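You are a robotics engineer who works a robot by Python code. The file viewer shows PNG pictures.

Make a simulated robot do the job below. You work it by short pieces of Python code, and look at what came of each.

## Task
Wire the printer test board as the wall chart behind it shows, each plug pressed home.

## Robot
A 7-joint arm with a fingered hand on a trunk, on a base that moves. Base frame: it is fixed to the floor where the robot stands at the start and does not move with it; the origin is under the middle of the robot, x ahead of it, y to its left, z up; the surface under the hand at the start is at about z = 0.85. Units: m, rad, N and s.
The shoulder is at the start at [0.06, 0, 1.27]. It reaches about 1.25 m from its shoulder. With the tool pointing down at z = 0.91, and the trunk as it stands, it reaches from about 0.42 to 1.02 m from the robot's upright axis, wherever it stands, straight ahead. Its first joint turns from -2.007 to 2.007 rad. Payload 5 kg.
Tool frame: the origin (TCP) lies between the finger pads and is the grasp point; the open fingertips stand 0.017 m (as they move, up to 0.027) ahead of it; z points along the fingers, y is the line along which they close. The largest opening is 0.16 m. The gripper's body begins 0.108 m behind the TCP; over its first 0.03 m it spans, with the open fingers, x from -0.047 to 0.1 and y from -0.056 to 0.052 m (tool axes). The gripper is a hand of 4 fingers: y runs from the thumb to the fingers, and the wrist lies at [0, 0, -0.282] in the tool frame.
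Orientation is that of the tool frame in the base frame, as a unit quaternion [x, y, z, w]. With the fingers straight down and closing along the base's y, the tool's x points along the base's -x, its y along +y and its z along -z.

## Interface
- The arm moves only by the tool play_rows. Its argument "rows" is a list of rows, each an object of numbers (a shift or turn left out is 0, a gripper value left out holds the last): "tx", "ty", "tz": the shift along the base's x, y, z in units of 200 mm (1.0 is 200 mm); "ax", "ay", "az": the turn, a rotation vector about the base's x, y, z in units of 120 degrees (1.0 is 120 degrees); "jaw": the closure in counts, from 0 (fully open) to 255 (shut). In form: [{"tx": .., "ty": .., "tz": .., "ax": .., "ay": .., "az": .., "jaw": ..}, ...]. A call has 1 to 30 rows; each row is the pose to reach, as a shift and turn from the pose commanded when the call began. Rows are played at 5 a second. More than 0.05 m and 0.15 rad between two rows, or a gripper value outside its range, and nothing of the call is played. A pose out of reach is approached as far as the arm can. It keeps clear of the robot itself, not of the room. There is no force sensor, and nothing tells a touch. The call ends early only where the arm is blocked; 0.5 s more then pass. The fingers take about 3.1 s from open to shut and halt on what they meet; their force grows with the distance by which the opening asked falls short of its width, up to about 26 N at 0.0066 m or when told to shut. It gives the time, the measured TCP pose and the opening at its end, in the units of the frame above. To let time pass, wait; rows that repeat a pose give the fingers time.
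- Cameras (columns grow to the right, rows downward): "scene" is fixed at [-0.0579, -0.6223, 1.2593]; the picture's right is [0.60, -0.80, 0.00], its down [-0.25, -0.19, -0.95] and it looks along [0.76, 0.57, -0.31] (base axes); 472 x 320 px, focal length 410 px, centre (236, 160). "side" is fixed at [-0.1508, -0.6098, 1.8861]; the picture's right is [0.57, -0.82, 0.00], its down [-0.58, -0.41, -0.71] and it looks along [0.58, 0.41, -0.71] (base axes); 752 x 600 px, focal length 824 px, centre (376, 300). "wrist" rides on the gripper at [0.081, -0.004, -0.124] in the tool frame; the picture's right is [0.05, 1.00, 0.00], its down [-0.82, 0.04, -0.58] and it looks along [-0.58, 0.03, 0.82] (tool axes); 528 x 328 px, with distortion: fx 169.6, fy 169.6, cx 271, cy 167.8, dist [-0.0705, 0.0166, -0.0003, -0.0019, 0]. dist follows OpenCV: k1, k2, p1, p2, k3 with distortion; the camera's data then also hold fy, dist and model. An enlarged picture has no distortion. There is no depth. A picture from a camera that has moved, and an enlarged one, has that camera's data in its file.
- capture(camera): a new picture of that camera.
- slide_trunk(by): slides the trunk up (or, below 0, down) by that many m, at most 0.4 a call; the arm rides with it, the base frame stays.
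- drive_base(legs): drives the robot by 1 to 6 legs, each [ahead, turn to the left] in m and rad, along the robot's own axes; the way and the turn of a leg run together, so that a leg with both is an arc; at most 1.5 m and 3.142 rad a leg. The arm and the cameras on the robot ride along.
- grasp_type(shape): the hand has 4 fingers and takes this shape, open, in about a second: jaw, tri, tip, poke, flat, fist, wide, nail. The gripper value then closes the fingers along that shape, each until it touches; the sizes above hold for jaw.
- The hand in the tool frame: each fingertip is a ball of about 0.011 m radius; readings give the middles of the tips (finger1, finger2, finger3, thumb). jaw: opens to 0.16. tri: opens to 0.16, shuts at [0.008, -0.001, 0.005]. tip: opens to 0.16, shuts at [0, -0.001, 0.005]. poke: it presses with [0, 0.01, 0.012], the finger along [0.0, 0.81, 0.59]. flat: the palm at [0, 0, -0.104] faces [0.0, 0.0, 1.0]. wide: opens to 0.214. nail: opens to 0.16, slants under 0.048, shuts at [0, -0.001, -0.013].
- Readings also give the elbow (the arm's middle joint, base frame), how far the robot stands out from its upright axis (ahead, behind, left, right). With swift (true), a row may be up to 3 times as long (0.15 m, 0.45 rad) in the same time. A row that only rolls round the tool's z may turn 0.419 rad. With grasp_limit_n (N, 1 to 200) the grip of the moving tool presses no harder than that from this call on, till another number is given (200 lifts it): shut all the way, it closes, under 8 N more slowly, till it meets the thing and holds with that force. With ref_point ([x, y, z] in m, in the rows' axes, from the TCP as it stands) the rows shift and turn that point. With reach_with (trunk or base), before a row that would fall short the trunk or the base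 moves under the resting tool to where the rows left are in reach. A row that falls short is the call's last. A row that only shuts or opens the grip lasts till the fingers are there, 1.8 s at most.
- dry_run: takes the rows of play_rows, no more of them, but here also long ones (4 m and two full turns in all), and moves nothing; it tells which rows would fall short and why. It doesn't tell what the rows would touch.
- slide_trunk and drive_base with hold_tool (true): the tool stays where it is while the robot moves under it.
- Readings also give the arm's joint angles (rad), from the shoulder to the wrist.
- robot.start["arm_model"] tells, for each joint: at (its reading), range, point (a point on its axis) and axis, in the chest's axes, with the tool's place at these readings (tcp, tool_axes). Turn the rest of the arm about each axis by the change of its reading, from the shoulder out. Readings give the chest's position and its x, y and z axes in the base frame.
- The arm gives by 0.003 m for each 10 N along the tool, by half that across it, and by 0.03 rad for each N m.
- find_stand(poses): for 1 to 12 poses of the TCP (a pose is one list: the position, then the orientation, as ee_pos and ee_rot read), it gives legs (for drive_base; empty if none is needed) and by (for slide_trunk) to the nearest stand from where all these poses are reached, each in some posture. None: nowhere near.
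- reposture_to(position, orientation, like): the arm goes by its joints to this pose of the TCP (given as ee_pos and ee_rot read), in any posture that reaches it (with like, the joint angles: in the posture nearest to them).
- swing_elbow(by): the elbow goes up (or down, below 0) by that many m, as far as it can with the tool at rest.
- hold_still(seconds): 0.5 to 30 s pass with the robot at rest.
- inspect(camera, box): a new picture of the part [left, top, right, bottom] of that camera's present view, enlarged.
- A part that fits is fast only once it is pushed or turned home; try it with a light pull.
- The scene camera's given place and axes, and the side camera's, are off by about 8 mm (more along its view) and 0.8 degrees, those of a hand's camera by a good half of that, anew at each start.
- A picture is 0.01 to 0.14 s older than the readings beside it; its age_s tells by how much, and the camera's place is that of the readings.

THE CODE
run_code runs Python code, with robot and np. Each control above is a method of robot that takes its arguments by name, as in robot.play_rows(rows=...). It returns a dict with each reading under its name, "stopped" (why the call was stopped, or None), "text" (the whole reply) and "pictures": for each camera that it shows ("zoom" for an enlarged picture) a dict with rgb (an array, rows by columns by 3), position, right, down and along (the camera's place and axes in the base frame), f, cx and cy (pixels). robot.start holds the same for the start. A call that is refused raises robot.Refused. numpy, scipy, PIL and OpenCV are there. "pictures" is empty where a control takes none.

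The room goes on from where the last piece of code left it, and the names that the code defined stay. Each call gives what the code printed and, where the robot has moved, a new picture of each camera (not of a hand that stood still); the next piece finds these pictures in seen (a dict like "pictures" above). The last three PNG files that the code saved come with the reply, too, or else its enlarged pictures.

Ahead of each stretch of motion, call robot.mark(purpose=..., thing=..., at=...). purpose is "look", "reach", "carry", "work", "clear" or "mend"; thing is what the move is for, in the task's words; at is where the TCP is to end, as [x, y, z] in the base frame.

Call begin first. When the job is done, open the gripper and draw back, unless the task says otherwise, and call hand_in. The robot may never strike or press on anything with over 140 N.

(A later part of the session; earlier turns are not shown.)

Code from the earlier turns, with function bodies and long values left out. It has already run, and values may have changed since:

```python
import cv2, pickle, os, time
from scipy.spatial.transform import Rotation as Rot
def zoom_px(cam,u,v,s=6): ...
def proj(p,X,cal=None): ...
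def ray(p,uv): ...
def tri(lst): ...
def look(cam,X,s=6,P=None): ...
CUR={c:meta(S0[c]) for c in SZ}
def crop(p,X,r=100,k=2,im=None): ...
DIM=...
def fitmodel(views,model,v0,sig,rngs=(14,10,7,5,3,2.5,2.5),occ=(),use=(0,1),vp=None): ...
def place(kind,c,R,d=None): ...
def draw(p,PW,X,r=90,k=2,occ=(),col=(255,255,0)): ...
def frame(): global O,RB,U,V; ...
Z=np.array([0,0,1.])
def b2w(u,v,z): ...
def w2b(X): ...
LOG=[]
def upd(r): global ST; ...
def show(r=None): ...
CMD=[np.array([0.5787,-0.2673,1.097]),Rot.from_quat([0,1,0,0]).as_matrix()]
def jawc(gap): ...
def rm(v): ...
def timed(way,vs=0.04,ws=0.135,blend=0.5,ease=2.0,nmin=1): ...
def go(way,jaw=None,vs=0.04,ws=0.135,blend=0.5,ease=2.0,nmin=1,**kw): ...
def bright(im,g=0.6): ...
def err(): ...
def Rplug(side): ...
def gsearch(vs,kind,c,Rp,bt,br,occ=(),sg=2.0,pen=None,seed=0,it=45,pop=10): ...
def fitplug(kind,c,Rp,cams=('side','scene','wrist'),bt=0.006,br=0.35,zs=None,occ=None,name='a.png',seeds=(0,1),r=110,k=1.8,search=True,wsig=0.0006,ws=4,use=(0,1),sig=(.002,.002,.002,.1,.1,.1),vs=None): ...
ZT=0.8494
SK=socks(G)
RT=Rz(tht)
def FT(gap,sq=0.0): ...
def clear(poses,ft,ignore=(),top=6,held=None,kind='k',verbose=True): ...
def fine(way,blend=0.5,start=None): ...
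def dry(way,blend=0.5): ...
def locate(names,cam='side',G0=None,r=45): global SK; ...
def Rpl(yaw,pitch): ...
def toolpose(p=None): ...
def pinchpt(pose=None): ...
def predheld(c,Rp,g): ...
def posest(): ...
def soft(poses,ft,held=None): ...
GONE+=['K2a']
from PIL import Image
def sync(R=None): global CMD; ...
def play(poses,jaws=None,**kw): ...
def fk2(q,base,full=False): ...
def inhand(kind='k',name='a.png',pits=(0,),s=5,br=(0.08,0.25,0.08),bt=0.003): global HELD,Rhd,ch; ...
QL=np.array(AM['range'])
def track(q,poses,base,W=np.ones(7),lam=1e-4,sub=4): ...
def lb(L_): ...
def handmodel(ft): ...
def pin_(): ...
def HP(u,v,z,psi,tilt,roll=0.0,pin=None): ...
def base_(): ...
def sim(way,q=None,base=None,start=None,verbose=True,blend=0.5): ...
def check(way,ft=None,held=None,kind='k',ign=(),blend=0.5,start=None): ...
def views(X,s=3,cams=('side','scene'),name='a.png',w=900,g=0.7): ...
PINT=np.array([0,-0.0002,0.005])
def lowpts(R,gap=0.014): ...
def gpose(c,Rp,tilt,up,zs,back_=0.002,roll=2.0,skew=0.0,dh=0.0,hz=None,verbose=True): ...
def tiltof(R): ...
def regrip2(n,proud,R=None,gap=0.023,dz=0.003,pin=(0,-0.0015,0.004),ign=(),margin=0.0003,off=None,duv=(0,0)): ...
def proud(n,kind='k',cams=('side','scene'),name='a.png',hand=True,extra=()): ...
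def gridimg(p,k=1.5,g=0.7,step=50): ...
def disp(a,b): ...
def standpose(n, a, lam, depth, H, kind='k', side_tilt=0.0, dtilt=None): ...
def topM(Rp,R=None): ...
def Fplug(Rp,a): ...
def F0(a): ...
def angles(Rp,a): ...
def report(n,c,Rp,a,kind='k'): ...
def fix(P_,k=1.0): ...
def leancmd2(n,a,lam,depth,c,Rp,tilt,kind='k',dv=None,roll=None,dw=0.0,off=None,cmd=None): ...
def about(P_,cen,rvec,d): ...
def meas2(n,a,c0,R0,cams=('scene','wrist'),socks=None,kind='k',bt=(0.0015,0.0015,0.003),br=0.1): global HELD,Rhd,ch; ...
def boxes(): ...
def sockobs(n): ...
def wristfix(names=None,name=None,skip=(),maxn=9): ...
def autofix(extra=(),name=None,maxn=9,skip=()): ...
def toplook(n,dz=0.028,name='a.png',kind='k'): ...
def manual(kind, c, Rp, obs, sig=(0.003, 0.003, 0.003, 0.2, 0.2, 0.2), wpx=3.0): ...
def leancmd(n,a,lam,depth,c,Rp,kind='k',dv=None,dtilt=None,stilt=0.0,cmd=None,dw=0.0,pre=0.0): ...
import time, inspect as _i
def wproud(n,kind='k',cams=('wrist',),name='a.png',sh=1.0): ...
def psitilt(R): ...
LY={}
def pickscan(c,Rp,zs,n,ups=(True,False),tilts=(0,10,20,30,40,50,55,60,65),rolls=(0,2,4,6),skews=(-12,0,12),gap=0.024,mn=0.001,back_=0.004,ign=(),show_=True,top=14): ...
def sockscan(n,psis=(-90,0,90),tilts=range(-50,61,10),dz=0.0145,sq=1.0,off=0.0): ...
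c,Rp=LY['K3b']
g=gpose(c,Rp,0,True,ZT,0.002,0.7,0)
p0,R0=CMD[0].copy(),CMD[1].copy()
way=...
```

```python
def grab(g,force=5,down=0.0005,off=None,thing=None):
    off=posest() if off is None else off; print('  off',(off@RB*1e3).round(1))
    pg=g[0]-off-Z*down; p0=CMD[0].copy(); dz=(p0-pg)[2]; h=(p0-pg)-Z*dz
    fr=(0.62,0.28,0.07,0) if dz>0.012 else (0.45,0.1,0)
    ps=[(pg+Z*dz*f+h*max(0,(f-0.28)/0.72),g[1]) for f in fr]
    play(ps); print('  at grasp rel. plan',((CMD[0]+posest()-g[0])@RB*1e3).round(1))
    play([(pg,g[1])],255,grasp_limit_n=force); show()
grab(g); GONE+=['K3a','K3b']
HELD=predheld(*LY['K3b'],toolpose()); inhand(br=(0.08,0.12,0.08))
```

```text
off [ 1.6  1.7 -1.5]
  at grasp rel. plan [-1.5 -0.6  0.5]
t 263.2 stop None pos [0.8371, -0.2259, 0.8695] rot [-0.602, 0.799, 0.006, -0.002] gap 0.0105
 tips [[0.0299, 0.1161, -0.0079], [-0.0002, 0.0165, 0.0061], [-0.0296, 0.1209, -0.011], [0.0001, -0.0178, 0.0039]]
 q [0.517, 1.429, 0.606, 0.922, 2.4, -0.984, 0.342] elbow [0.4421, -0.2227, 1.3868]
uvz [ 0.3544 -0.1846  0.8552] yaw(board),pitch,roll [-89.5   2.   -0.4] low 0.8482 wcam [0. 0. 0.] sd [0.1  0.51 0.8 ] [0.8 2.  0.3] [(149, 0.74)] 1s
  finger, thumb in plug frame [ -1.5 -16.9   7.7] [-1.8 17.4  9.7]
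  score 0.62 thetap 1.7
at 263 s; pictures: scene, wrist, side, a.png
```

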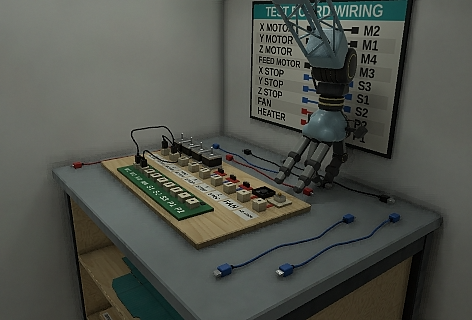

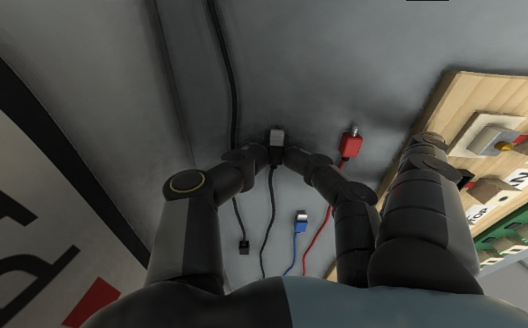

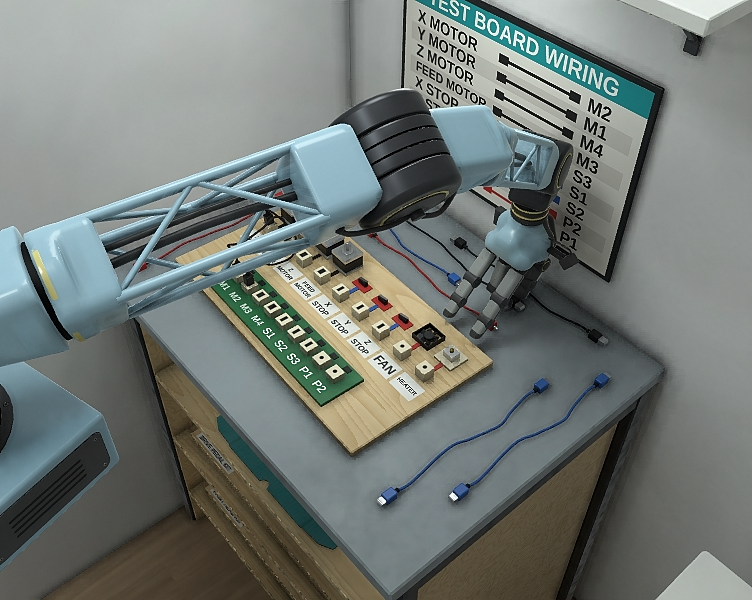

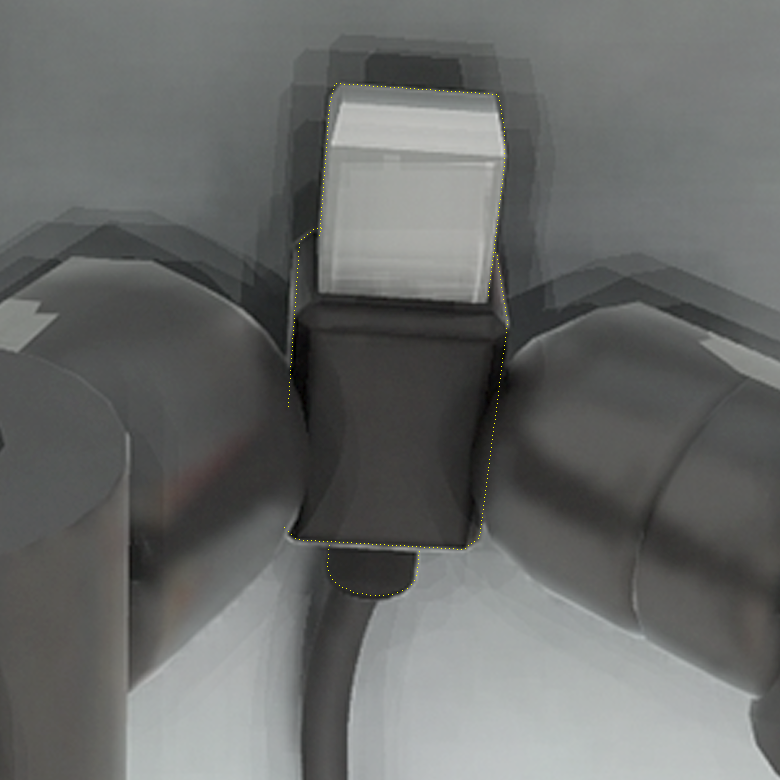

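```python
p0,R0=CMD[0].copy(),CMD[1].copy(); H0=(HELD[0].copy(),HELD[1].copy())
w1=[(p0+Z*0.02-U*0.003,R0),HP(0.338,-0.172,0.925,-89,2,1,PINT)]
w2=[HP(0.33,-0.125,1.02,-90,8,1,PINT),HP(0.325,-0.04,1.15,-90,15,1,PINT),HP(0.30,0.0,1.29,-90,18,1,PINT),HP(0.05,0.01,1.30,-90,18,1,PINT),HP(-0.11,0.08,1.28,-90,17,1,PINT),HP(-0.125,0.17,1.235,-90,15,1,PINT)]
print(check(w1+w2,FT(0.010,0.7),held=HELD,ign=[('thumb','table'),('finger','table'),('HELD','table')]))
```

```text
clearance mm: thumbPIP/chart 8.4@1, thumbprox/chart 10.2@1, thumbmid/chart 10.7@1, wrist/chart 11.2@0, thumbPIP/backwall 13.7@0, idle/board 14.0@0 of 162
  cables: []
  sim end [ 0.03  0.52  0.76  1.89  2.62 -1.16  1.29] err 0.0000 margin j5 0.20 maxstep 0.07 elbow Vt -0.11..0.09
  dry 25 rows: every row is in reach
(np.float64(0.00839823036507133), True)
at 263 s; pictures: scene, wrist, side
```

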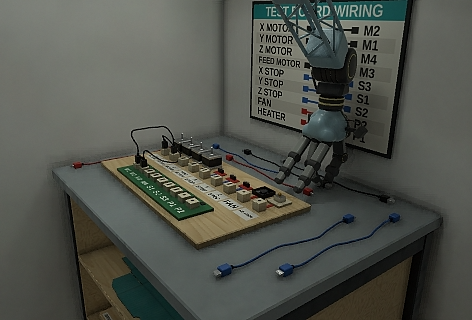

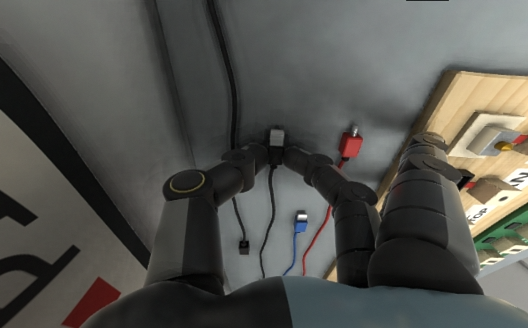

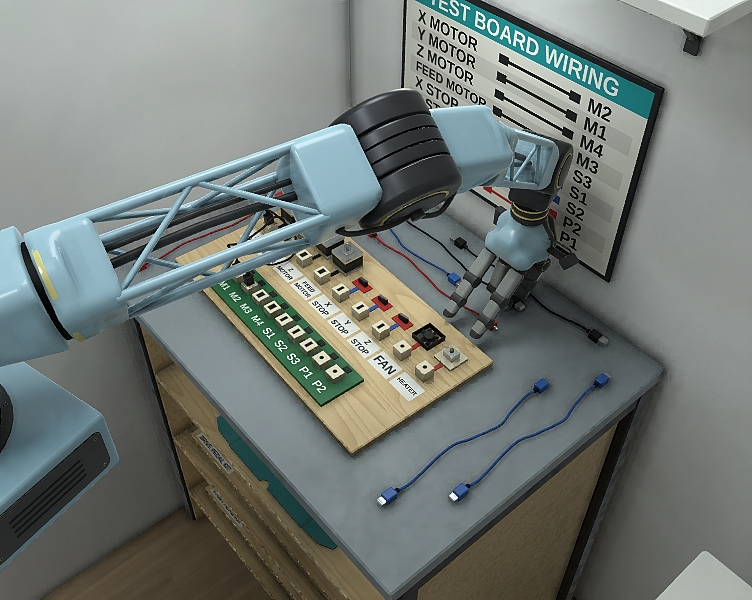

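```python
w3=[HP(-0.125,0.14,1.17,-90,15,1,PINT),HP(-0.125,0.0,1.0,-90,12,1,PINT),HP(-0.125,-0.09,0.865,-90,3,1,PINT)]
w4=[HP(-0.125,-0.09,0.865,-90,65,0,PINT)]; w5=[HP(-0.11,-0.06,0.95,-90,40,0,PINT),HP(0,0.03,0.95,-90,-10,0,PINT),HP(0,0.04,0.905,-90,-25,0,PINT)]
for w in (w1+w2+w3,w1+w2+w3+w4,w1+w2+w3+w4+w5): sim(w,blend=0.2)
robot.mark(purpose='carry',thing='third black lead',at=w3[-1][0].tolist())
go(w1,vs=0.02,ease=2); show(); inhand(br=(0.08,0.2,0.08)); print((HELD[0]-H0[0])*1e3)
```

```text
sim end [ 0.13  0.94  0.18  2.31  1.21 -0.2   2.22] err 0.0029 margin j5 0.20 maxstep 0.33 elbow Vt -0.11..0.12
  sim end [-0.39  1.29  0.1   1.81  2.28 -1.23  1.61] err 0.0008 margin j5 0.20 maxstep 0.24 elbow Vt -0.11..0.30
  sim end [ 0.57  1.07  0.61  2.07  2.21 -0.11  0.98] err 0.0019 margin j5 0.20 maxstep 0.30 elbow Vt -0.12..0.29
t 264.8 stop None pos [0.8259, -0.2076, 0.9299] rot [-0.599, 0.801, -0.003, -0.02] gap 0.0105
 tips [[0.0305, 0.1098, -0.0032], [-0.0002, 0.0165, 0.0061], [-0.0299, 0.1007, 0.0022], [0.0001, -0.0178, 0.0039]]
 q [0.506, 1.302, 0.581, 1.051, 2.412, -1.0, 0.417] elbow [0.4323, -0.2193, 1.4452]
uvz [ 0.338  -0.1724  0.9155] yaw(board),pitch,roll [-90.   -0.7  -0.2] low 0.9087 wcam [-0.  0.  0.] sd [0.09 0.4  0.71] [0.8 1.6 0.4] [(151, 0.62)] 1s
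  finger, thumb in plug frame [ -1.8 -16.8   7. ] [-2.  17.5  8.7]
  score 0.57 thetap 1.3
[ 0.3065  0.0985 -0.8557]
at 265 s; pictures: scene, wrist, side, a.png
```

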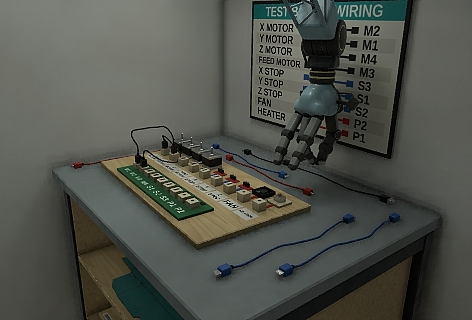

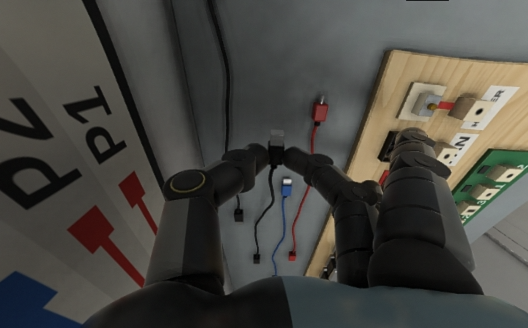

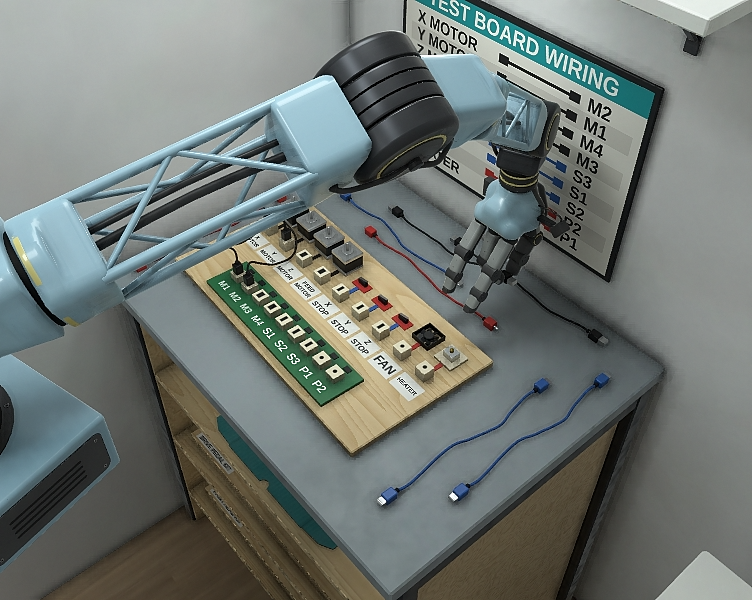

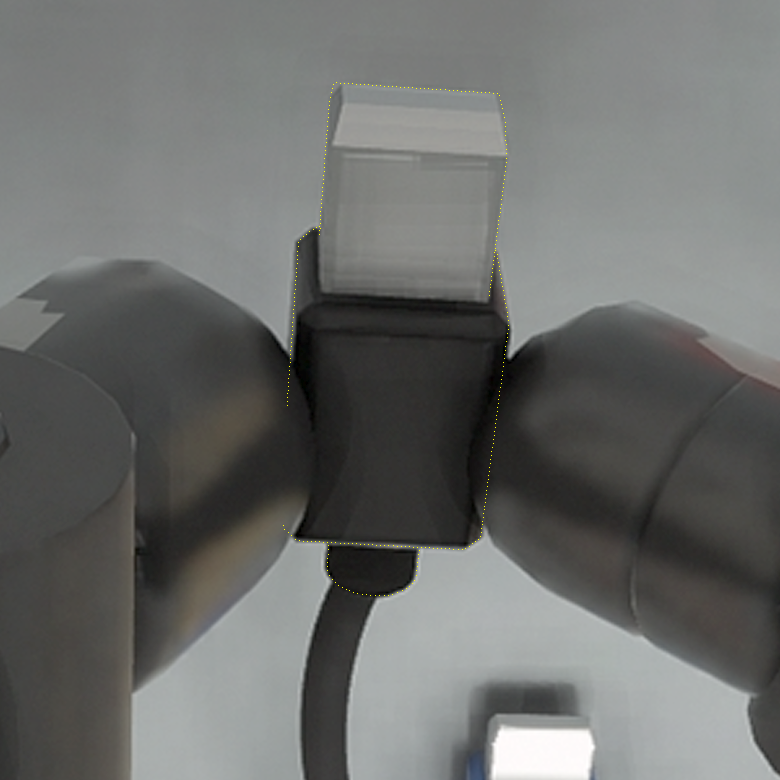

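```python
go(w2,vs=0.026,ws=0.1,ease=4); show(); print(w2b(pinchpt()))
```

```text
STOPPED clock: 267.6
ee_pos: [0.8399, -0.1113, 1.104]
ee_rot: [-0.589, 0.801, -0.053, -0.099]
finger_gap: 0.0105
shape: tip
fingertips: [[0.0305, 0.1098, -0.0032], [-0.0002, 0.0165, 0.0061], [-0.0299, 0.1007, 0.0022], [0.0001, -0.0178, 0.0039]]
joint angles: [0.318, 1.107, 0.557, 1.042, 2.403, -1.271, 0.583]
elbow: [0.4409, -0.1227, 1.5416]
joints allow a turn about the tool's z of: [2.618, -3.665]
trunk travel left (down, up): [-0.705, 0.285]
robot x, y, heading: [-0.0679, 0.0042, -0.006]
stands out: [0.992, 0.31, 0.35, 0.35]
chest position: [-0.0668, -0.001, 1.352]
chest axes: [[1.0, -0.0006, -0.0002], [0.0006, 1.0, 0.0008], [0.0002, -0.0008, 1.0]]
stopped in row 12: the arm was blocked; the commanded pose is now the measured one
t 267.6 stop stopped in row 12: the arm was blocked; the commanded pose is now the measured one pos [0.8399, -0.1113, 1.104] rot [-0.589, 0.801, -0.053, -0.099] gap 0.0105
 tips [[0.0305, 0.1098, -0.0032], [-0.0002, 0.0165, 0.0061], [-0.0299, 0.1007, 0.0022], [0.0001, -0.0178, 0.0039]]
 q [0.318, 1.107, 0.557, 1.042, 2.403, -1.271, 0.583] elbow [0.4409, -0.1227, 1.5416]
[0.2213 0.0031 1.293 ]
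at 268 s; pictures: scene, wrist, side
```

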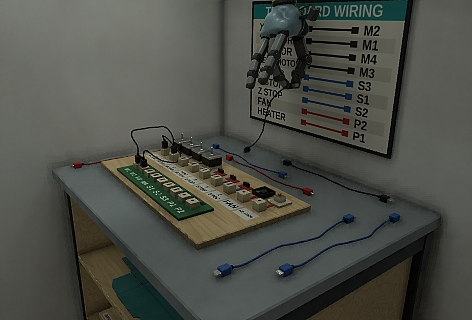

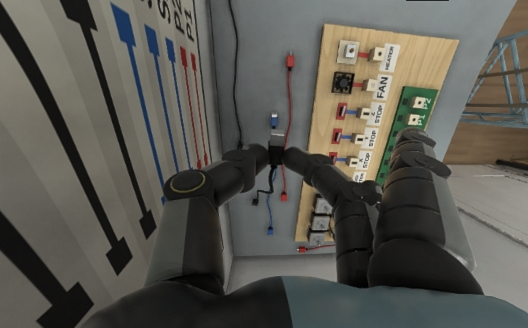

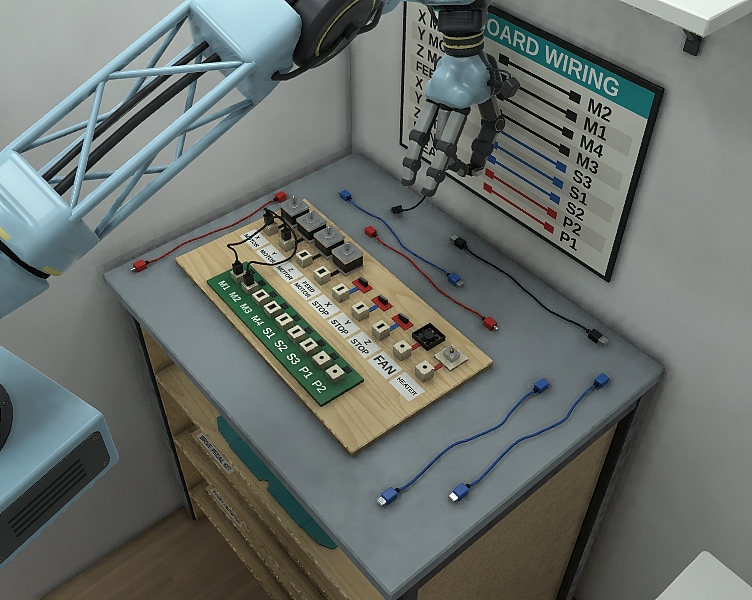

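```python
sync(); print(w2b(pinchpt()),psitilt(CMD[1])); print(QL.T)
ps=timed([w1[-1]]+w2,0.026,0.1,0.5,4)
for i in range(8,16): print(i+1,w2b(ps[i][0]+ps[i][1]@PINT),np.round(psitilt(ps[i][1])))
o=track(LOG[-2]['joint angles'],ps[:20],base_()); print(o[8:20].round(2))
print(np.array([w2b(x) for x in fk2(ST['joint angles'],base_(),True)[2]]))
print(ST.get('text','')[-600:])
views(b2w(0.33,0,1.35),2,('side','scene'),w=800)
```

```text
base [-0.0679, 0.0042, -0.006] trunk [-0.705, 0.285] ee [ 0.8399 -0.1113  1.104 ] cam [ 0.8394 -0.1103  1.1025] fk [ 0.8398 -0.1127  1.103 ] stands [0.992, 0.31, 0.35, 0.35]
[ 0.3223 -0.0761  1.0983] (np.float64(-90.19093415804457), np.float64(12.741286285997063), np.float64(1.7709706861277001))
[[-1.9548 -0.3142 -2.5656  0.0349 -2.8623 -2.0071 -3.002 ]
 [ 1.9548  2.7053  2.5656  2.5656  2.8623  2.0071  3.002 ]]
9 [ 0.3276 -0.0843  1.0822] [-90.  11.   1.]
10 [ 0.3266 -0.0705  1.104 ] [-90.  12.   1.]
11 [ 0.325  -0.0577  1.1264] [-90.  14.   1.]
12 [ 0.3228 -0.0463  1.1494] [-90.  14.   1.]
13 [ 0.3199 -0.0361  1.1729] [-90.  15.   1.]
14 [ 0.3164 -0.0272  1.1969] [-90.  16.   1.]
15 [ 0.3122 -0.0196  1.2213] [-90.  17.   1.]
16 [ 0.3051 -0.0127  1.2451] [-90.  17.   1.]
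[[ 0.34  1.11  0.55  1.06  2.41 -1.22  0.57  0.  ]
 [ 0.31  1.1   0.55  1.04  2.41 -1.26  0.58  0.  ]
 [ 0.28  1.08  0.55  1.02  2.41 -1.3   0.59  0.  ]
 [ 0.26  1.07  0.55  1.    2.41 -1.34  0.6   0.  ]
 [ 0.24  1.05  0.55  0.98  2.41 -1.39  0.6   0.  ]
 [ 0.23  1.03  0.55  0.97  2.42 -1.42  0.6   0.  ]
 [ 0.21  1.01  0.56  0.95  2.42 -1.46  0.6   0.  ]
 [ 0.2   0.98  0.56  0.95  2.43 -1.5   0.6   0.  ]
 [ 0.2   0.95  0.56  0.98  2.43 -1.51  0.62  0.  ]
 [ 0.2   0.9   0.57  1.04  2.44 -1.51  0.64  0.  ]
 [ 0.21  0.85  0.58  1.13  2.46 -1.49  0.68  0.  ]
 [ 0.23  0.8   0.59  1.22  2.47 -1.46  0.71  0.  ]]
[[-0.5177 -0.222   1.2521]
 [-0.5177 -0.222   1.3521]
 [-0.3837 -0.2242  1.419 ]
 [-0.0545 -0.2068  1.5426]
 [ 0.0864 -0.1534  1.5125]
 [ 0.3329 -0.0144  1.3778]
 [ 0.3307 -0.0299  1.3096]]
305, 0.1098, -0.0032], [-0.0002, 0.0165, 0.0061], [-0.0299, 0.1007, 0.0022], [0.0001, -0.0178, 0.0039]]
joint angles: [0.318, 1.107, 0.557, 1.042, 2.403, -1.271, 0.583]
elbow: [0.4409, -0.1227, 1.5416]
joints allow a turn about the tool's z of: [2.618, -3.665]
trunk travel left (down, up): [-0.705, 0.285]
robot x, y, heading: [-0.0679, 0.0042, -0.006]
stands out: [0.992, 0.31, 0.35, 0.35]
chest position: [-0.0668, -0.001, 1.352]
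chest axes: [[1.0, -0.0006, -0.0002], [0.0006, 1.0, 0.0008], [0.0002, -0.0008, 1.0]]
stopped in row 12: the arm was blocked; the commanded pose is now the measured one
at 268 s; pictures: a.png
```

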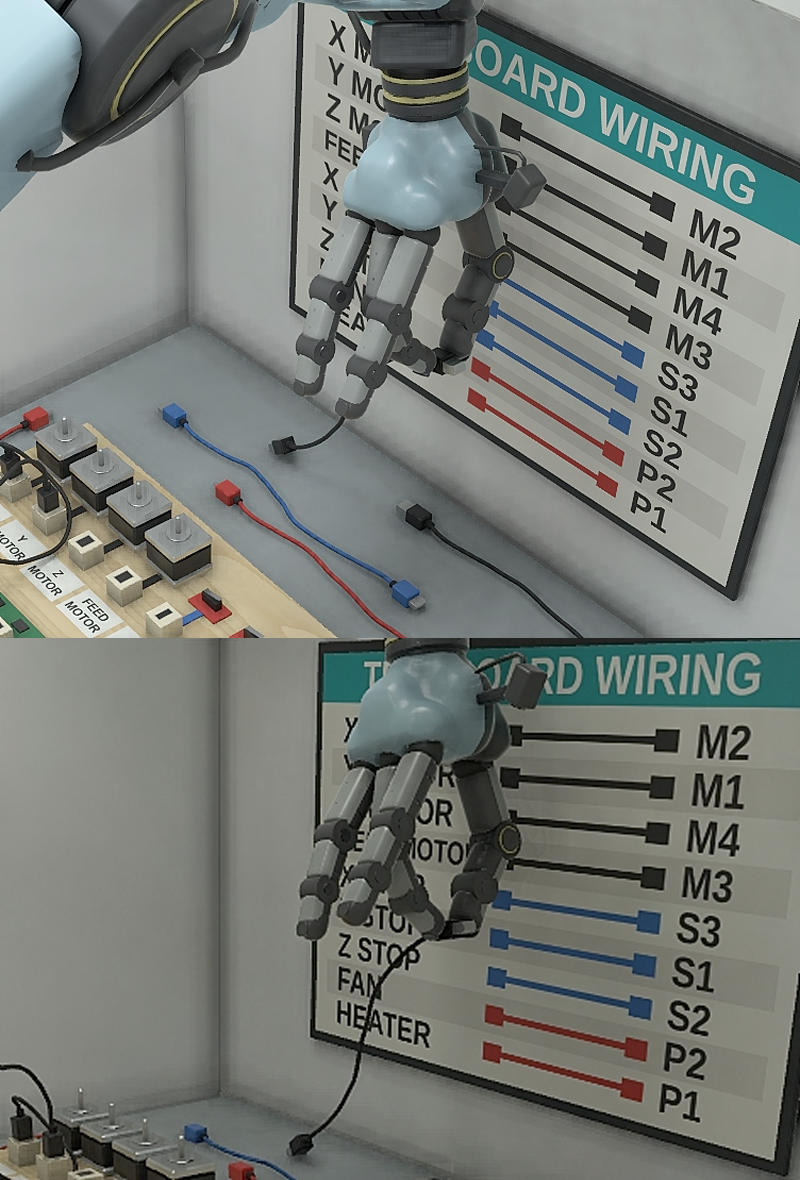

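```python
p=zoom_px('side',660,70,4); Image.fromarray(bright(p['rgb'],0.9)).save('a.png'); print({k:p[k] for k in ('f','cx','cy')})
Zs=p
```

```text
{'f': 3297.0, 'cx': -752.0, 'cy': 1200.0}
at 268 s; pictures: a.png
```

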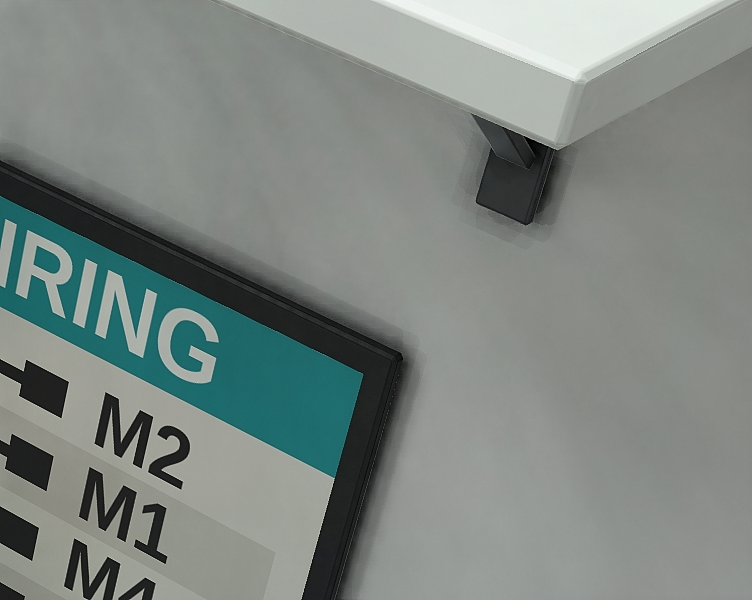

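```python
def onwall(p,uv,d=0.0):
    o,dr=ray(p,uv); f=lambda t:(lambda x:x[0]-(0.433-0.048*x[1]-d))(w2b(o+dr*t)); t=-f(0)/(f(1)-f(0)); return w2b(o+dr*t)
print('bracket bottom',onwall(Zs,(528,222),0.004),'chart corner',onwall(Zs,(402,355),0.005))
for dd in (0.14,0.16,0.18,0.2,0.22,0.24,0.26,0.28,0.3): print(dd,'corner bottom',onwall(Zs,(557,148),dd),'top',onwall(Zs,(578,82),dd))
q=ST['joint angles']
for i in (9,10,11):
    P=np.array([w2b(x) for x in fk2(o[i,:7],base_(),True)[2]]); print(i+1,P[3:].round(3).tolist())
```

```text
bracket bottom [ 0.4451 -0.3344  1.3597] chart corner [ 0.4427 -0.3057  1.2996]
0.14 corner bottom [ 0.3126 -0.409   1.4571] top [ 0.3126 -0.4092  1.4758]
0.16 corner bottom [ 0.2931 -0.4196  1.4677] top [ 0.2932 -0.4198  1.4858]
0.18 corner bottom [ 0.2737 -0.4303  1.4782] top [ 0.2737 -0.4305  1.4959]
0.2 corner bottom [ 0.2542 -0.441   1.4887] top [ 0.2542 -0.4412  1.5059]
0.22 corner bottom [ 0.2347 -0.4516  1.4992] top [ 0.2347 -0.4518  1.516 ]
0.24 corner bottom [ 0.2152 -0.4623  1.5097] top [ 0.2152 -0.4625  1.526 ]
0.26 corner bottom [ 0.1957 -0.473   1.5202] top [ 0.1957 -0.4731  1.5361]
0.28 corner bottom [ 0.1762 -0.4836  1.5307] top [ 0.1762 -0.4838  1.5461]
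0.3 corner bottom [ 0.1567 -0.4943  1.5413] top [ 0.1567 -0.4945  1.5562]
10 [[-0.056, -0.203, 1.546], [0.085, -0.149, 1.517], [0.331, -0.008, 1.384], [0.33, -0.024, 1.316]]
11 [[-0.06, -0.192, 1.554], [0.081, -0.135, 1.529], [0.33, 0.009, 1.405], [0.329, -0.007, 1.337]]
12 [[-0.064, -0.182, 1.561], [0.077, -0.123, 1.542], [0.327, 0.025, 1.427], [0.326, 0.008, 1.359]]
at 268 s; pictures: none, as the robot has not moved
```

```python
_boxes3=boxes
def tbox(name,u0,u1,v0,v1,z0,z1):
    # box given in board coords at its middle, aligned with the table
    return (name,b2w((u0+u1)/2,(v0+v1)/2,(z0+z1)/2),RT,np.array([(u1-u0)/2,(v1-v0)/2,(z1-z0)/2]))
def boxes():
    out=[b for b in _boxes3() if b[0]!='shelf']
    out+=[tbox('shelf',0.175,0.46,-0.50,0.40,1.48,1.75),tbox('bracketR',0.33,0.46,-0.37,-0.31,1.35,1.5),tbox('bracketL',0.30,0.46,0.15,0.36,1.35,1.5)]
    return out
def armclear(o,base=None,verbose=True):
    base=base or base_(); res={}
    for i,x in enumerate(o):
        P=np.array(fk2(x[:7],base,True)[2]); S=[(P[2]+(P[3]-P[2])*f,0.075,'upper') for f in np.linspace(0,1,6)]+[(P[3],0.10,'elbow')]+[(P[3]+(P[5]-P[3])*f,0.075-0.02*f,'fore') for f in np.linspace(0,1,9)]+[(P[5],0.06,'wristj')]
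        X=np.array([s[0] for s in S]); Rr=np.array([s[1] for s in S])
        for bn,cb,Rb,h in BX:
            q=np.abs((X-cb)@Rb)-h; dd=np.linalg.norm(np.maximum(q,0),axis=-1)+np.minimum(q.max(-1),0)-Rr; j=dd.argmin()
            if dd[j]<res.get(bn,(9,))[0]: res[bn]=(dd[j],S[j][2],i)
    out=sorted(res.items(),key=lambda x:x[1][0])
    if verbose: print('  arm clearance mm:',', '.join('%s/%s %.0f@%d'%(v[1],k,v[0]*1e3,v[2]) for k,v in out[:3]),'of',len(o))
    return out[0][1][0]
BX=[b for b in boxes() if b[0] in('shelf','bracketR','bracketL','leftwall','backwall','chart','table','board')]
def check(way,ft=None,held=None,kind='k',ign=(),blend=0.5,start=None):
    ft=np.array(ST['fingertips']) if ft is None else ft
    F=fine(way,blend) if start is None else fine(way,blend,start=start); m=clear(F,ft,ignore=ign,held=held,kind=kind); soft(F,ft); o=sim(way,blend=blend); ma=armclear(o); r=dry(way,blend)
    return round(float(m),4),round(float(ma),4),'every row' in r['text']
armclear([np.array(ST['joint angles'])])
w2=[HP(0.305,-0.07,1.095,-90,13,-16,PINT),HP(0.275,-0.05,1.125,-90,14,-36,PINT),HP(0.25,-0.01,1.27,-90,15,-38,PINT),HP(0.12,0.01,1.30,-90,16,-24,PINT),HP(-0.10,0.07,1.28,-90,16,0,PINT),HP(-0.125,0.17,1.235,-90,15,1,PINT)]
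print(check(w2,FT(0.010,0.7),held=HELD)); o=sim(w2,verbose=False); print([round(armclear([x],verbose=False)*1e3) for x in o[:30]])
```

```text
arm clearance mm: fore/shelf -22@0, wristj/chart 35@0, wristj/backwall 42@0 of 1
  clearance mm: wrist/shelf 20.3@44 of 121
  cables: []
  sim end [-0.07  0.49  0.63  1.89  2.68 -1.13  1.23] err 0.0000 margin j5 0.16 maxstep 0.15 elbow Vt -0.01..0.11
  arm clearance mm: fore/shelf -29@0, wristj/leftwall 39@38, wristj/chart 58@0 of 39
  dry 20 rows: every row is in reach
(0.0203, -0.029, True)
[-29, -26, -13, -7, 2, 15, 31, 45, 55, 58, 51, 41, 33, 29, 30, 37, 46, 56, 67, 77, 87, 97, 107, 117, 126, 135, 144, 154, 162, 157]
at 268 s; pictures: scene, wrist, side
```

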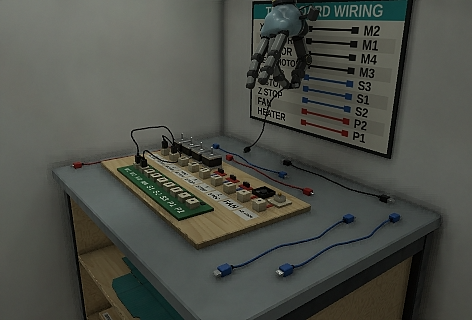

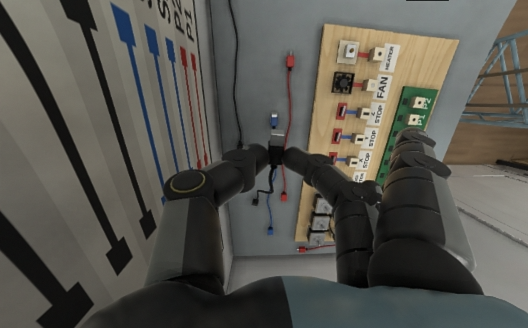

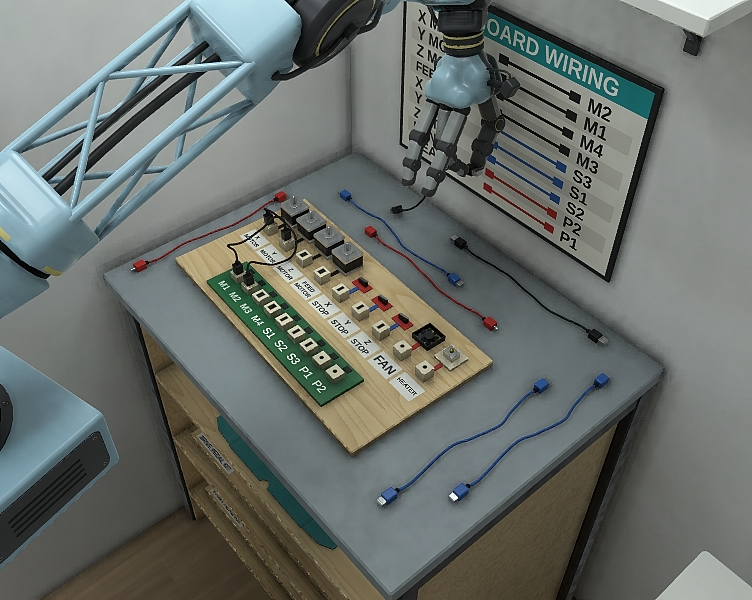

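```python
w2=[HP(0.315,-0.08,1.068,-90,13,-8,PINT),HP(0.28,-0.06,1.10,-90,14,-35,PINT),HP(0.25,-0.01,1.265,-90,15,-40,PINT),HP(0.12,0.01,1.30,-90,16,-26,PINT),HP(-0.10,0.07,1.28,-90,16,0,PINT),HP(-0.125,0.165,1.235,-90,14,1,PINT)]
o=sim(w2); cl=[round(armclear([x],verbose=False)*1e3) for x in o[:30]]; print(cl); m=clear(fine(w2),FT(0.010,0.7),held=HELD)
assert min(cl)>=-22 and cl[1]>cl[0] and m>0.015
robot.mark(purpose='carry',thing='third black lead',at=w3[-1][0].tolist())
r=go(w2,vs=0.024,ws=0.09,ease=4); show()
```

```text
sim end [-0.07  0.47  0.61  1.91  2.7  -1.1   1.21] err 0.0000 margin j5 0.15 maxstep 0.15 elbow Vt -0.02..0.10
[-20, -13, -4, 7, 15, 26, 39, 53, 61, 62, 60, 50, 42, 37, 36, 41, 50, 60, 71, 81, 91, 101, 111, 121, 130, 139, 147, 156, 164, 158]
  clearance mm: wrist/shelf 28.2@40 of 122
t 276.0 stop None pos [0.485, 0.2529, 1.2406] rot [-0.589, 0.799, -0.069, -0.104] gap 0.0104
 tips [[0.0305, 0.1098, -0.0032], [-0.0002, 0.0165, 0.0061], [-0.0299, 0.1007, 0.0022], [0.0001, -0.0178, 0.0039]]
 q [-0.066, 0.473, 0.613, 1.908, 2.693, -1.103, 1.211] elbow [0.2504, 0.0424, 1.7832]
at 277 s; pictures: scene, wrist, side
```

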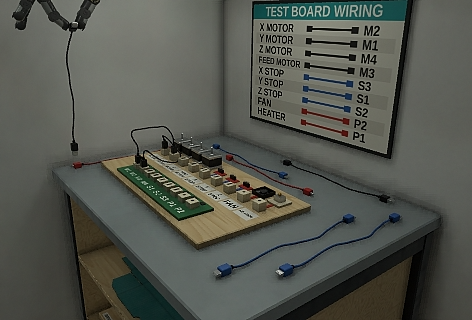

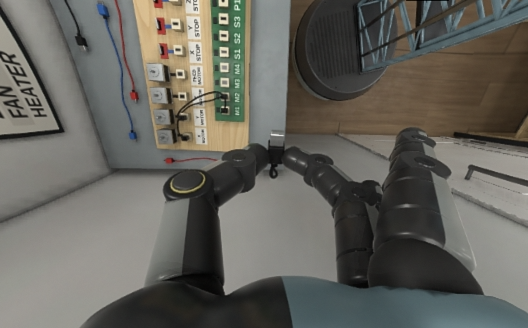

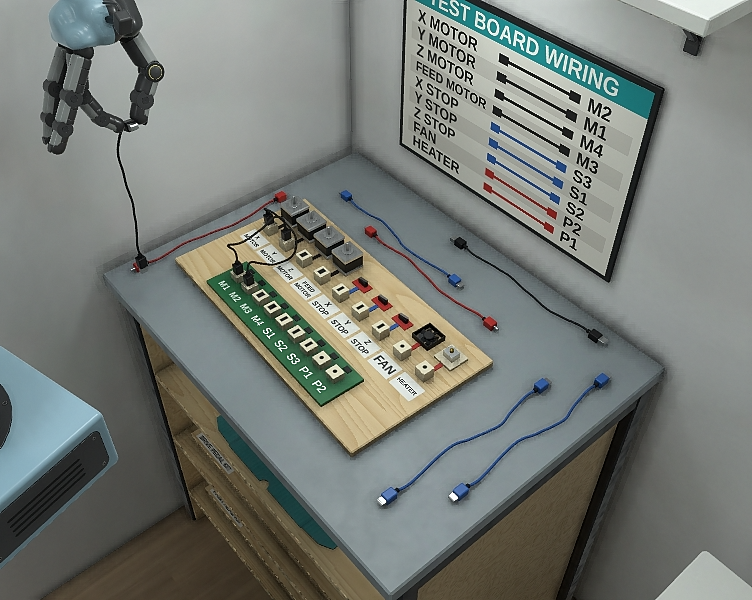

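```python
X=tri([(CUR['side'],(141,260)),(CUR['scene'],(74,147))]); X=X[0] if isinstance(X,tuple) else X; print(w2b(X))
cf,Rf=fitplug('k',X,Rplug(V),cams=('side','scene'),bt=0.008,br=0.5,occ=[],r=130,k=2.0)
print('tip',w2b(cf+Rf[:,0]*0.022),'axis',Rf[:,0]@RB,'top',Rf[:,2]@RB)
```

```text
[-0.1378  0.226   0.9318]
scores [np.float64(0.346), np.float64(0.513)]
uvz [-0.1264  0.227   0.9346] yaw(board),pitch,roll [ -42.3   88.1 -136.1] low 0.9122 wcam [0. 0. 0.] sd [0.22 0.32 0.26] [0.9 1.2 0.4] [(104, 0.88), (67, 0.88)] 22s
tip [-0.1258  0.2265  0.9126] axis [ 0.025  -0.0228 -0.9994] top [-0.0665  0.9975 -0.0244]
at 279 s; pictures: a.png
```

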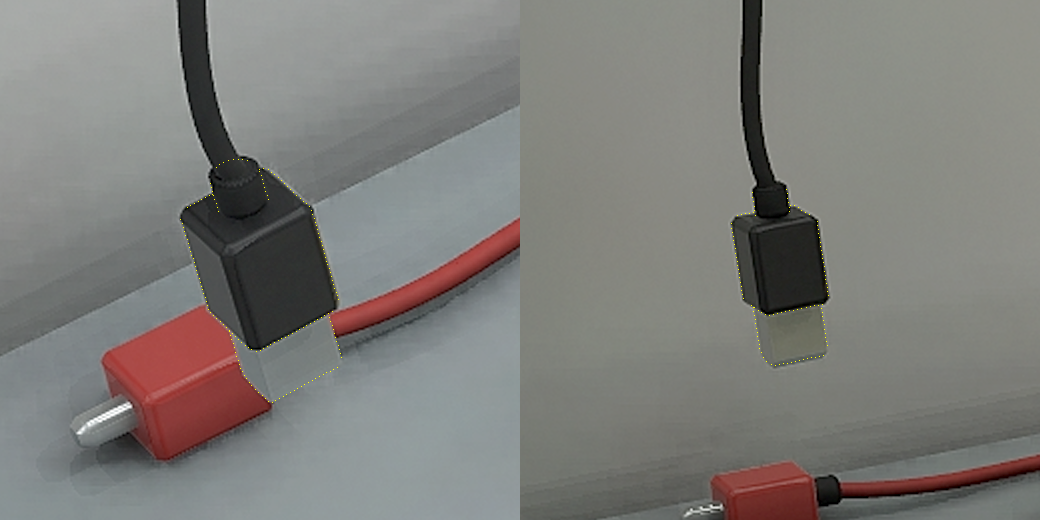

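```python
def hangmove(n,cf,Rf,dz,kind='k',side=V,duv=(0,0),yaw=True):
    tip=cf+Rf[:,0]*(0.010+DIM[kind][3]); e=angles(Rf,side); t=Rf[:,topM(Rf)]; t=t*np.sign(t@side); a=np.arctan2(np.cross(t,side)[2],t@side) if yaw else 0.0
    D=rm(Z*a); tgt=SK[n]+Z*dz+U*duv[0]+V*duv[1]
    return tgt+D@(CMD[0]-tip),D@CMD[1]
Pm=hangmove('M4',cf,Rf,0.006); print(w2b(Pm[0]),psitilt(Pm[1]))
way=[(0.5*(CMD[0]+Pm[0])+Z*0.012-U*0.02,Rot.from_matrix([CMD[1],Pm[1]]).mean().as_matrix()),(Pm[0]+Z*0.012,Pm[1]),Pm]
sim(way)
robot.mark(purpose='carry',thing='hanging plug of third black lead to M4',at=Pm[0].tolist())
go(way,vs=0.024,ws=0.1,ease=5.2); show()
```

```text
[-0.0033 -0.0243  1.219 ] (np.float64(-93.81437265535979), np.float64(13.99782426824735), np.float64(1.0000000000000004))
  sim end [ 0.25  0.45  0.51  1.97  2.66 -0.99  0.91] err 0.0000 margin j5 0.16 maxstep 0.03 elbow Vt 0.02..0.09
t 282.8 stop None pos [0.5465, 0.0349, 1.2194] rot [-0.563, 0.817, -0.065, -0.106] gap 0.0104
 tips [[0.0305, 0.1098, -0.0032], [-0.0002, 0.0165, 0.0061], [-0.0299, 0.1007, 0.0022], [0.0001, -0.0178, 0.0039]]
 q [0.244, 0.45, 0.506, 1.965, 2.648, -0.995, 0.915] elbow [0.2428, -0.0415, 1.7866]
at 284 s; pictures: scene, wrist, side
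```

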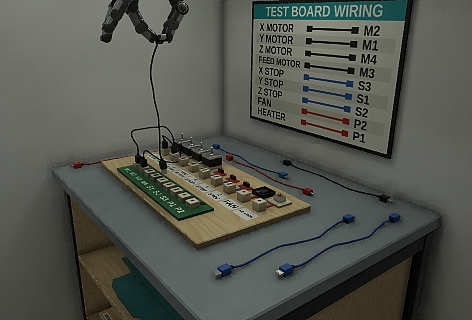

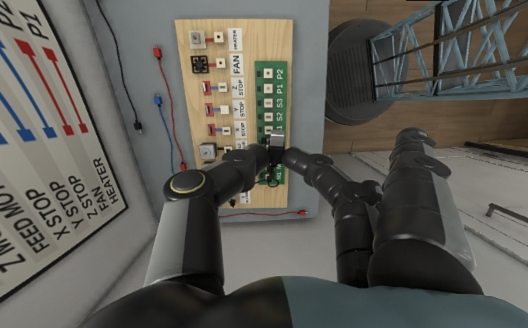

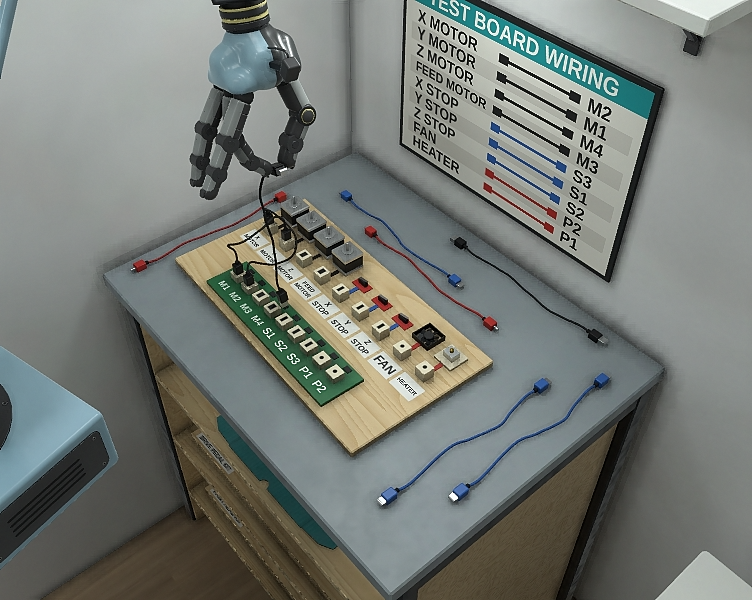

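```python
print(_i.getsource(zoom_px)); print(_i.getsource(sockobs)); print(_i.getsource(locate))
c0=SK['M4']+Z*(0.006+0.0222); S=[]
for i in range(6):
    S.append([look(cm,c0-Z*0.012,6) for cm in ('side','scene')])
print([[ (v.get('age_s'),v.get('clock')) for v in s] for s in S][:2])
Image.fromarray(np.vstack([np.hstack([cv2.resize(bright(crop(s[k],c0-Z*0.01,r,1),0.7),(240,240),interpolation=cv2.INTER_CUBIC) for s in S]) for k,r in((0,110),(1,80))])).save('a.png')
```

```text
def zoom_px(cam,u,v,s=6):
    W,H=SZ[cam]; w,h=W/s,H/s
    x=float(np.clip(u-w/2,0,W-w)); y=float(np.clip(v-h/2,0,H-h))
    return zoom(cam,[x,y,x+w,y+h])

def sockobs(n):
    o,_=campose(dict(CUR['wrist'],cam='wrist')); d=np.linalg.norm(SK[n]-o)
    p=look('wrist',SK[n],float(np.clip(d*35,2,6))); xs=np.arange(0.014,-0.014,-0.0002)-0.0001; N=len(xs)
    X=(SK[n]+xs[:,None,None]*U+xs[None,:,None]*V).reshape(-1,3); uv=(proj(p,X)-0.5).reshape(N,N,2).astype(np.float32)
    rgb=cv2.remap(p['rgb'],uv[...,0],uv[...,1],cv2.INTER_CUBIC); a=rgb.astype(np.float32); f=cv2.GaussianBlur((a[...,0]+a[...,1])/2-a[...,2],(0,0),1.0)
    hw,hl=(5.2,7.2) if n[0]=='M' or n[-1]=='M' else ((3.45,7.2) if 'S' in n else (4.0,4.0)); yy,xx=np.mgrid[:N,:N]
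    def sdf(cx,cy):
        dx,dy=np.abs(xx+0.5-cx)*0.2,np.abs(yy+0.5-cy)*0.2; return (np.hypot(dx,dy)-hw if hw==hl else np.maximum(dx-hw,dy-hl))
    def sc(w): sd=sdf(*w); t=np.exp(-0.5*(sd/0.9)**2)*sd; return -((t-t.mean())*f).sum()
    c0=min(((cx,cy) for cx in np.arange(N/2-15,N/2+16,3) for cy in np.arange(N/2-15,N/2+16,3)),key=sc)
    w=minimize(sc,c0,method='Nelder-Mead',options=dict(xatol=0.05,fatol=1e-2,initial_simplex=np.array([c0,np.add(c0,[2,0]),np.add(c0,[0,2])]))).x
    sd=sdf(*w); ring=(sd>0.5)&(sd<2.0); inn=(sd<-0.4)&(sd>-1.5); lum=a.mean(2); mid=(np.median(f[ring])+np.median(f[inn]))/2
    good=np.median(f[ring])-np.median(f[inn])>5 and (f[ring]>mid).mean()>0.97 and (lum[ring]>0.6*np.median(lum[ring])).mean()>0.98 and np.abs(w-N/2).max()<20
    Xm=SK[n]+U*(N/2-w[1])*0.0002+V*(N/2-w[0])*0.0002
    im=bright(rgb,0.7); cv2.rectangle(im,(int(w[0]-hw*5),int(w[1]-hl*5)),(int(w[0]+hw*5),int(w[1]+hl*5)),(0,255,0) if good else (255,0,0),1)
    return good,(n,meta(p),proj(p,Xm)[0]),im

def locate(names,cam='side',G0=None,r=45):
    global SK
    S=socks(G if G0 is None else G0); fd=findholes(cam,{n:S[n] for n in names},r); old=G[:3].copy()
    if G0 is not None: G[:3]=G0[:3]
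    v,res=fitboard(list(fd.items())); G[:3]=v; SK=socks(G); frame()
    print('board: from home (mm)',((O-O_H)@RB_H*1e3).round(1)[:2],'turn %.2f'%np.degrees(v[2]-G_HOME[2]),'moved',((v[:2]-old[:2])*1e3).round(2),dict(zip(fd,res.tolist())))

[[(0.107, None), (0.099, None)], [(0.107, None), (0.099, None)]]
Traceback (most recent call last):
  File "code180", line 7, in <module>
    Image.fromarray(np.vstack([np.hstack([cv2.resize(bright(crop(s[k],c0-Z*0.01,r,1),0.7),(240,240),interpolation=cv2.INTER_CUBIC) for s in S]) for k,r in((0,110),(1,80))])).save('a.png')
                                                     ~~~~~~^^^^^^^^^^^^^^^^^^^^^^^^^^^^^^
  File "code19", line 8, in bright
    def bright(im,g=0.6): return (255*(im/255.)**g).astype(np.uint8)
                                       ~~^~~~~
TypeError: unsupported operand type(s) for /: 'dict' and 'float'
at 286 s; pictures: 1187_zoom.png, 1188_zoom.png, 1189_zoom.png
```

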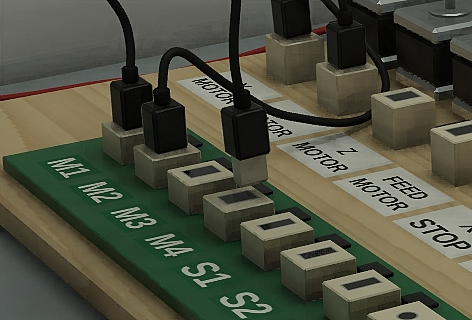

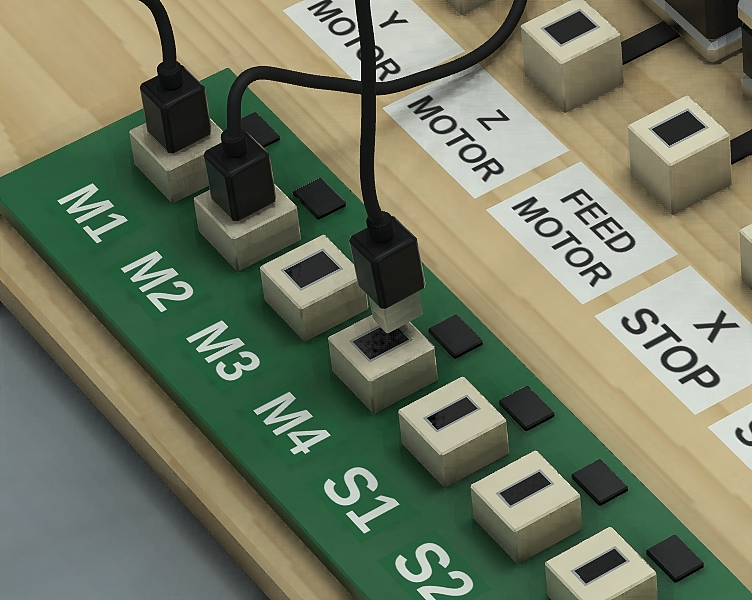

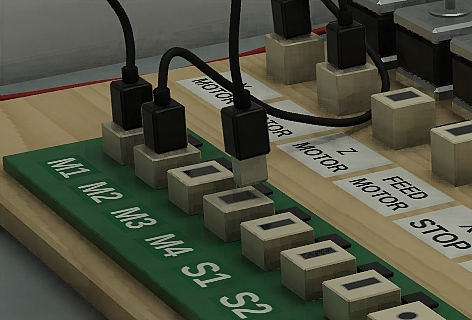

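```python
def trackpx(S,k,X,r=22):
    out=[]; p=S[0][k]; uv=proj(p,X)[0].astype(int); g=lambda p:cv2.cvtColor(p['rgb'],cv2.COLOR_RGB2GRAY).astype(np.float32)
    for s in S:
        a=g(s[k]); m=(a[uv[1]-60:uv[1]+60,uv[0]-70:uv[0]+70]<35); ys,xs=np.nonzero(m); out.append((xs.mean().round(1),ys.mean().round(1)))
    return out
print(trackpx(S,0,c0)); print(trackpx(S,1,c0))
```

```text
[(np.float64(83.0), np.float64(49.1)), (np.float64(83.0), np.float64(49.1)), (np.float64(83.0), np.float64(49.1)), (np.float64(83.0), np.float64(49.2)), (np.float64(83.0), np.float64(49.0)), (np.float64(83.0), np.float64(49.1))]
[(np.float64(63.1), np.float64(51.2)), (np.float64(63.1), np.float64(51.2)), (np.float64(63.1), np.float64(51.1)), (np.float64(63.1), np.float64(51.0)), (np.float64(63.1), np.float64(51.2)), (np.float64(63.1), np.float64(51.2))]
at 286 s; pictures: none, as the robot has not moved
```

```python
def hfit(n,c0,R0,kind='k',cams=('side','scene'),name='a.png',wide=True,side=V,vs=None,occ=(),verbose=True):
    vs=vs or [look(cm,c0-Z*0.008,6) for cm in cams]; occ=list(occ)
    if wide: c0,R0,sc=gsearch(vs,kind,c0,R0,(0.007,0.007,0.003),0.12,occ,it=22,pop=8)
    m=lambda w:place(kind,c0+RB@w[:3],rm(RB@w[3:6])@R0)
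    w,sd,inl=fitmodel(vs,m,np.zeros(6),[.002,.002,.002,.06,.06,.1],(4,3,2.5,2.5),occ=occ,use=(0,1,2)); c=c0+RB@w[:3]; R=rm(RB@w[3:6])@R0
    tip=c+R[:,0]*(0.010+DIM[kind][3])
    if verbose: print('  tip',((tip-SK[n])@RB*1e3).round(2),'side tilt %.1f twist %.1f lean %.1f'%tuple(angles(R,side)),'sd',(sd[:3]*1e3).round(2),np.degrees(sd[3:]).round(1),inl)
    if name: Image.fromarray(np.hstack([bright(draw(p,m(w),c-Z*0.012,100 if p['rgb'].shape[1]>600 else 70,2.8 if p['rgb'].shape[1]>600 else 4,occ),0.7) for p in vs])).save(name)
    return c,R
cf,Rf=hfit('M4',c0+U*0.003,Rplug(V))
for i in range(3):
    r=robot.hold_still(seconds=3.1); time.sleep(3.6); print(r['clock']); hfit('M4',c0,Rplug(V),name='b.png')
```

```text
tip [ 5.71 -1.16  5.86] side tilt -2.3 twist 0.5 lean -2.6 sd [0.15 0.29 0.25] [0.6 0.4 1. ] [(112, 0.94), (78, 0.86)]
289.1
  tip [ 5.69 -1.06  5.79] side tilt -2.2 twist 0.5 lean -2.7 sd [0.15 0.28 0.25] [0.6 0.4 1. ] [(112, 0.95), (78, 0.87)]
292.2
  tip [ 5.7  -1.07  5.79] side tilt -2.2 twist 0.6 lean -2.7 sd [0.15 0.28 0.25] [0.6 0.4 1. ] [(112, 0.96), (78, 0.87)]
295.4
  tip [ 5.7  -1.05  5.75] side tilt -2.2 twist 0.6 lean -2.8 sd [0.15 0.28 0.25] [0.6 0.4 1. ] [(112, 0.94), (78, 0.88)]
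at 295 s; pictures: scene, wrist, side, a.png, b.png
```

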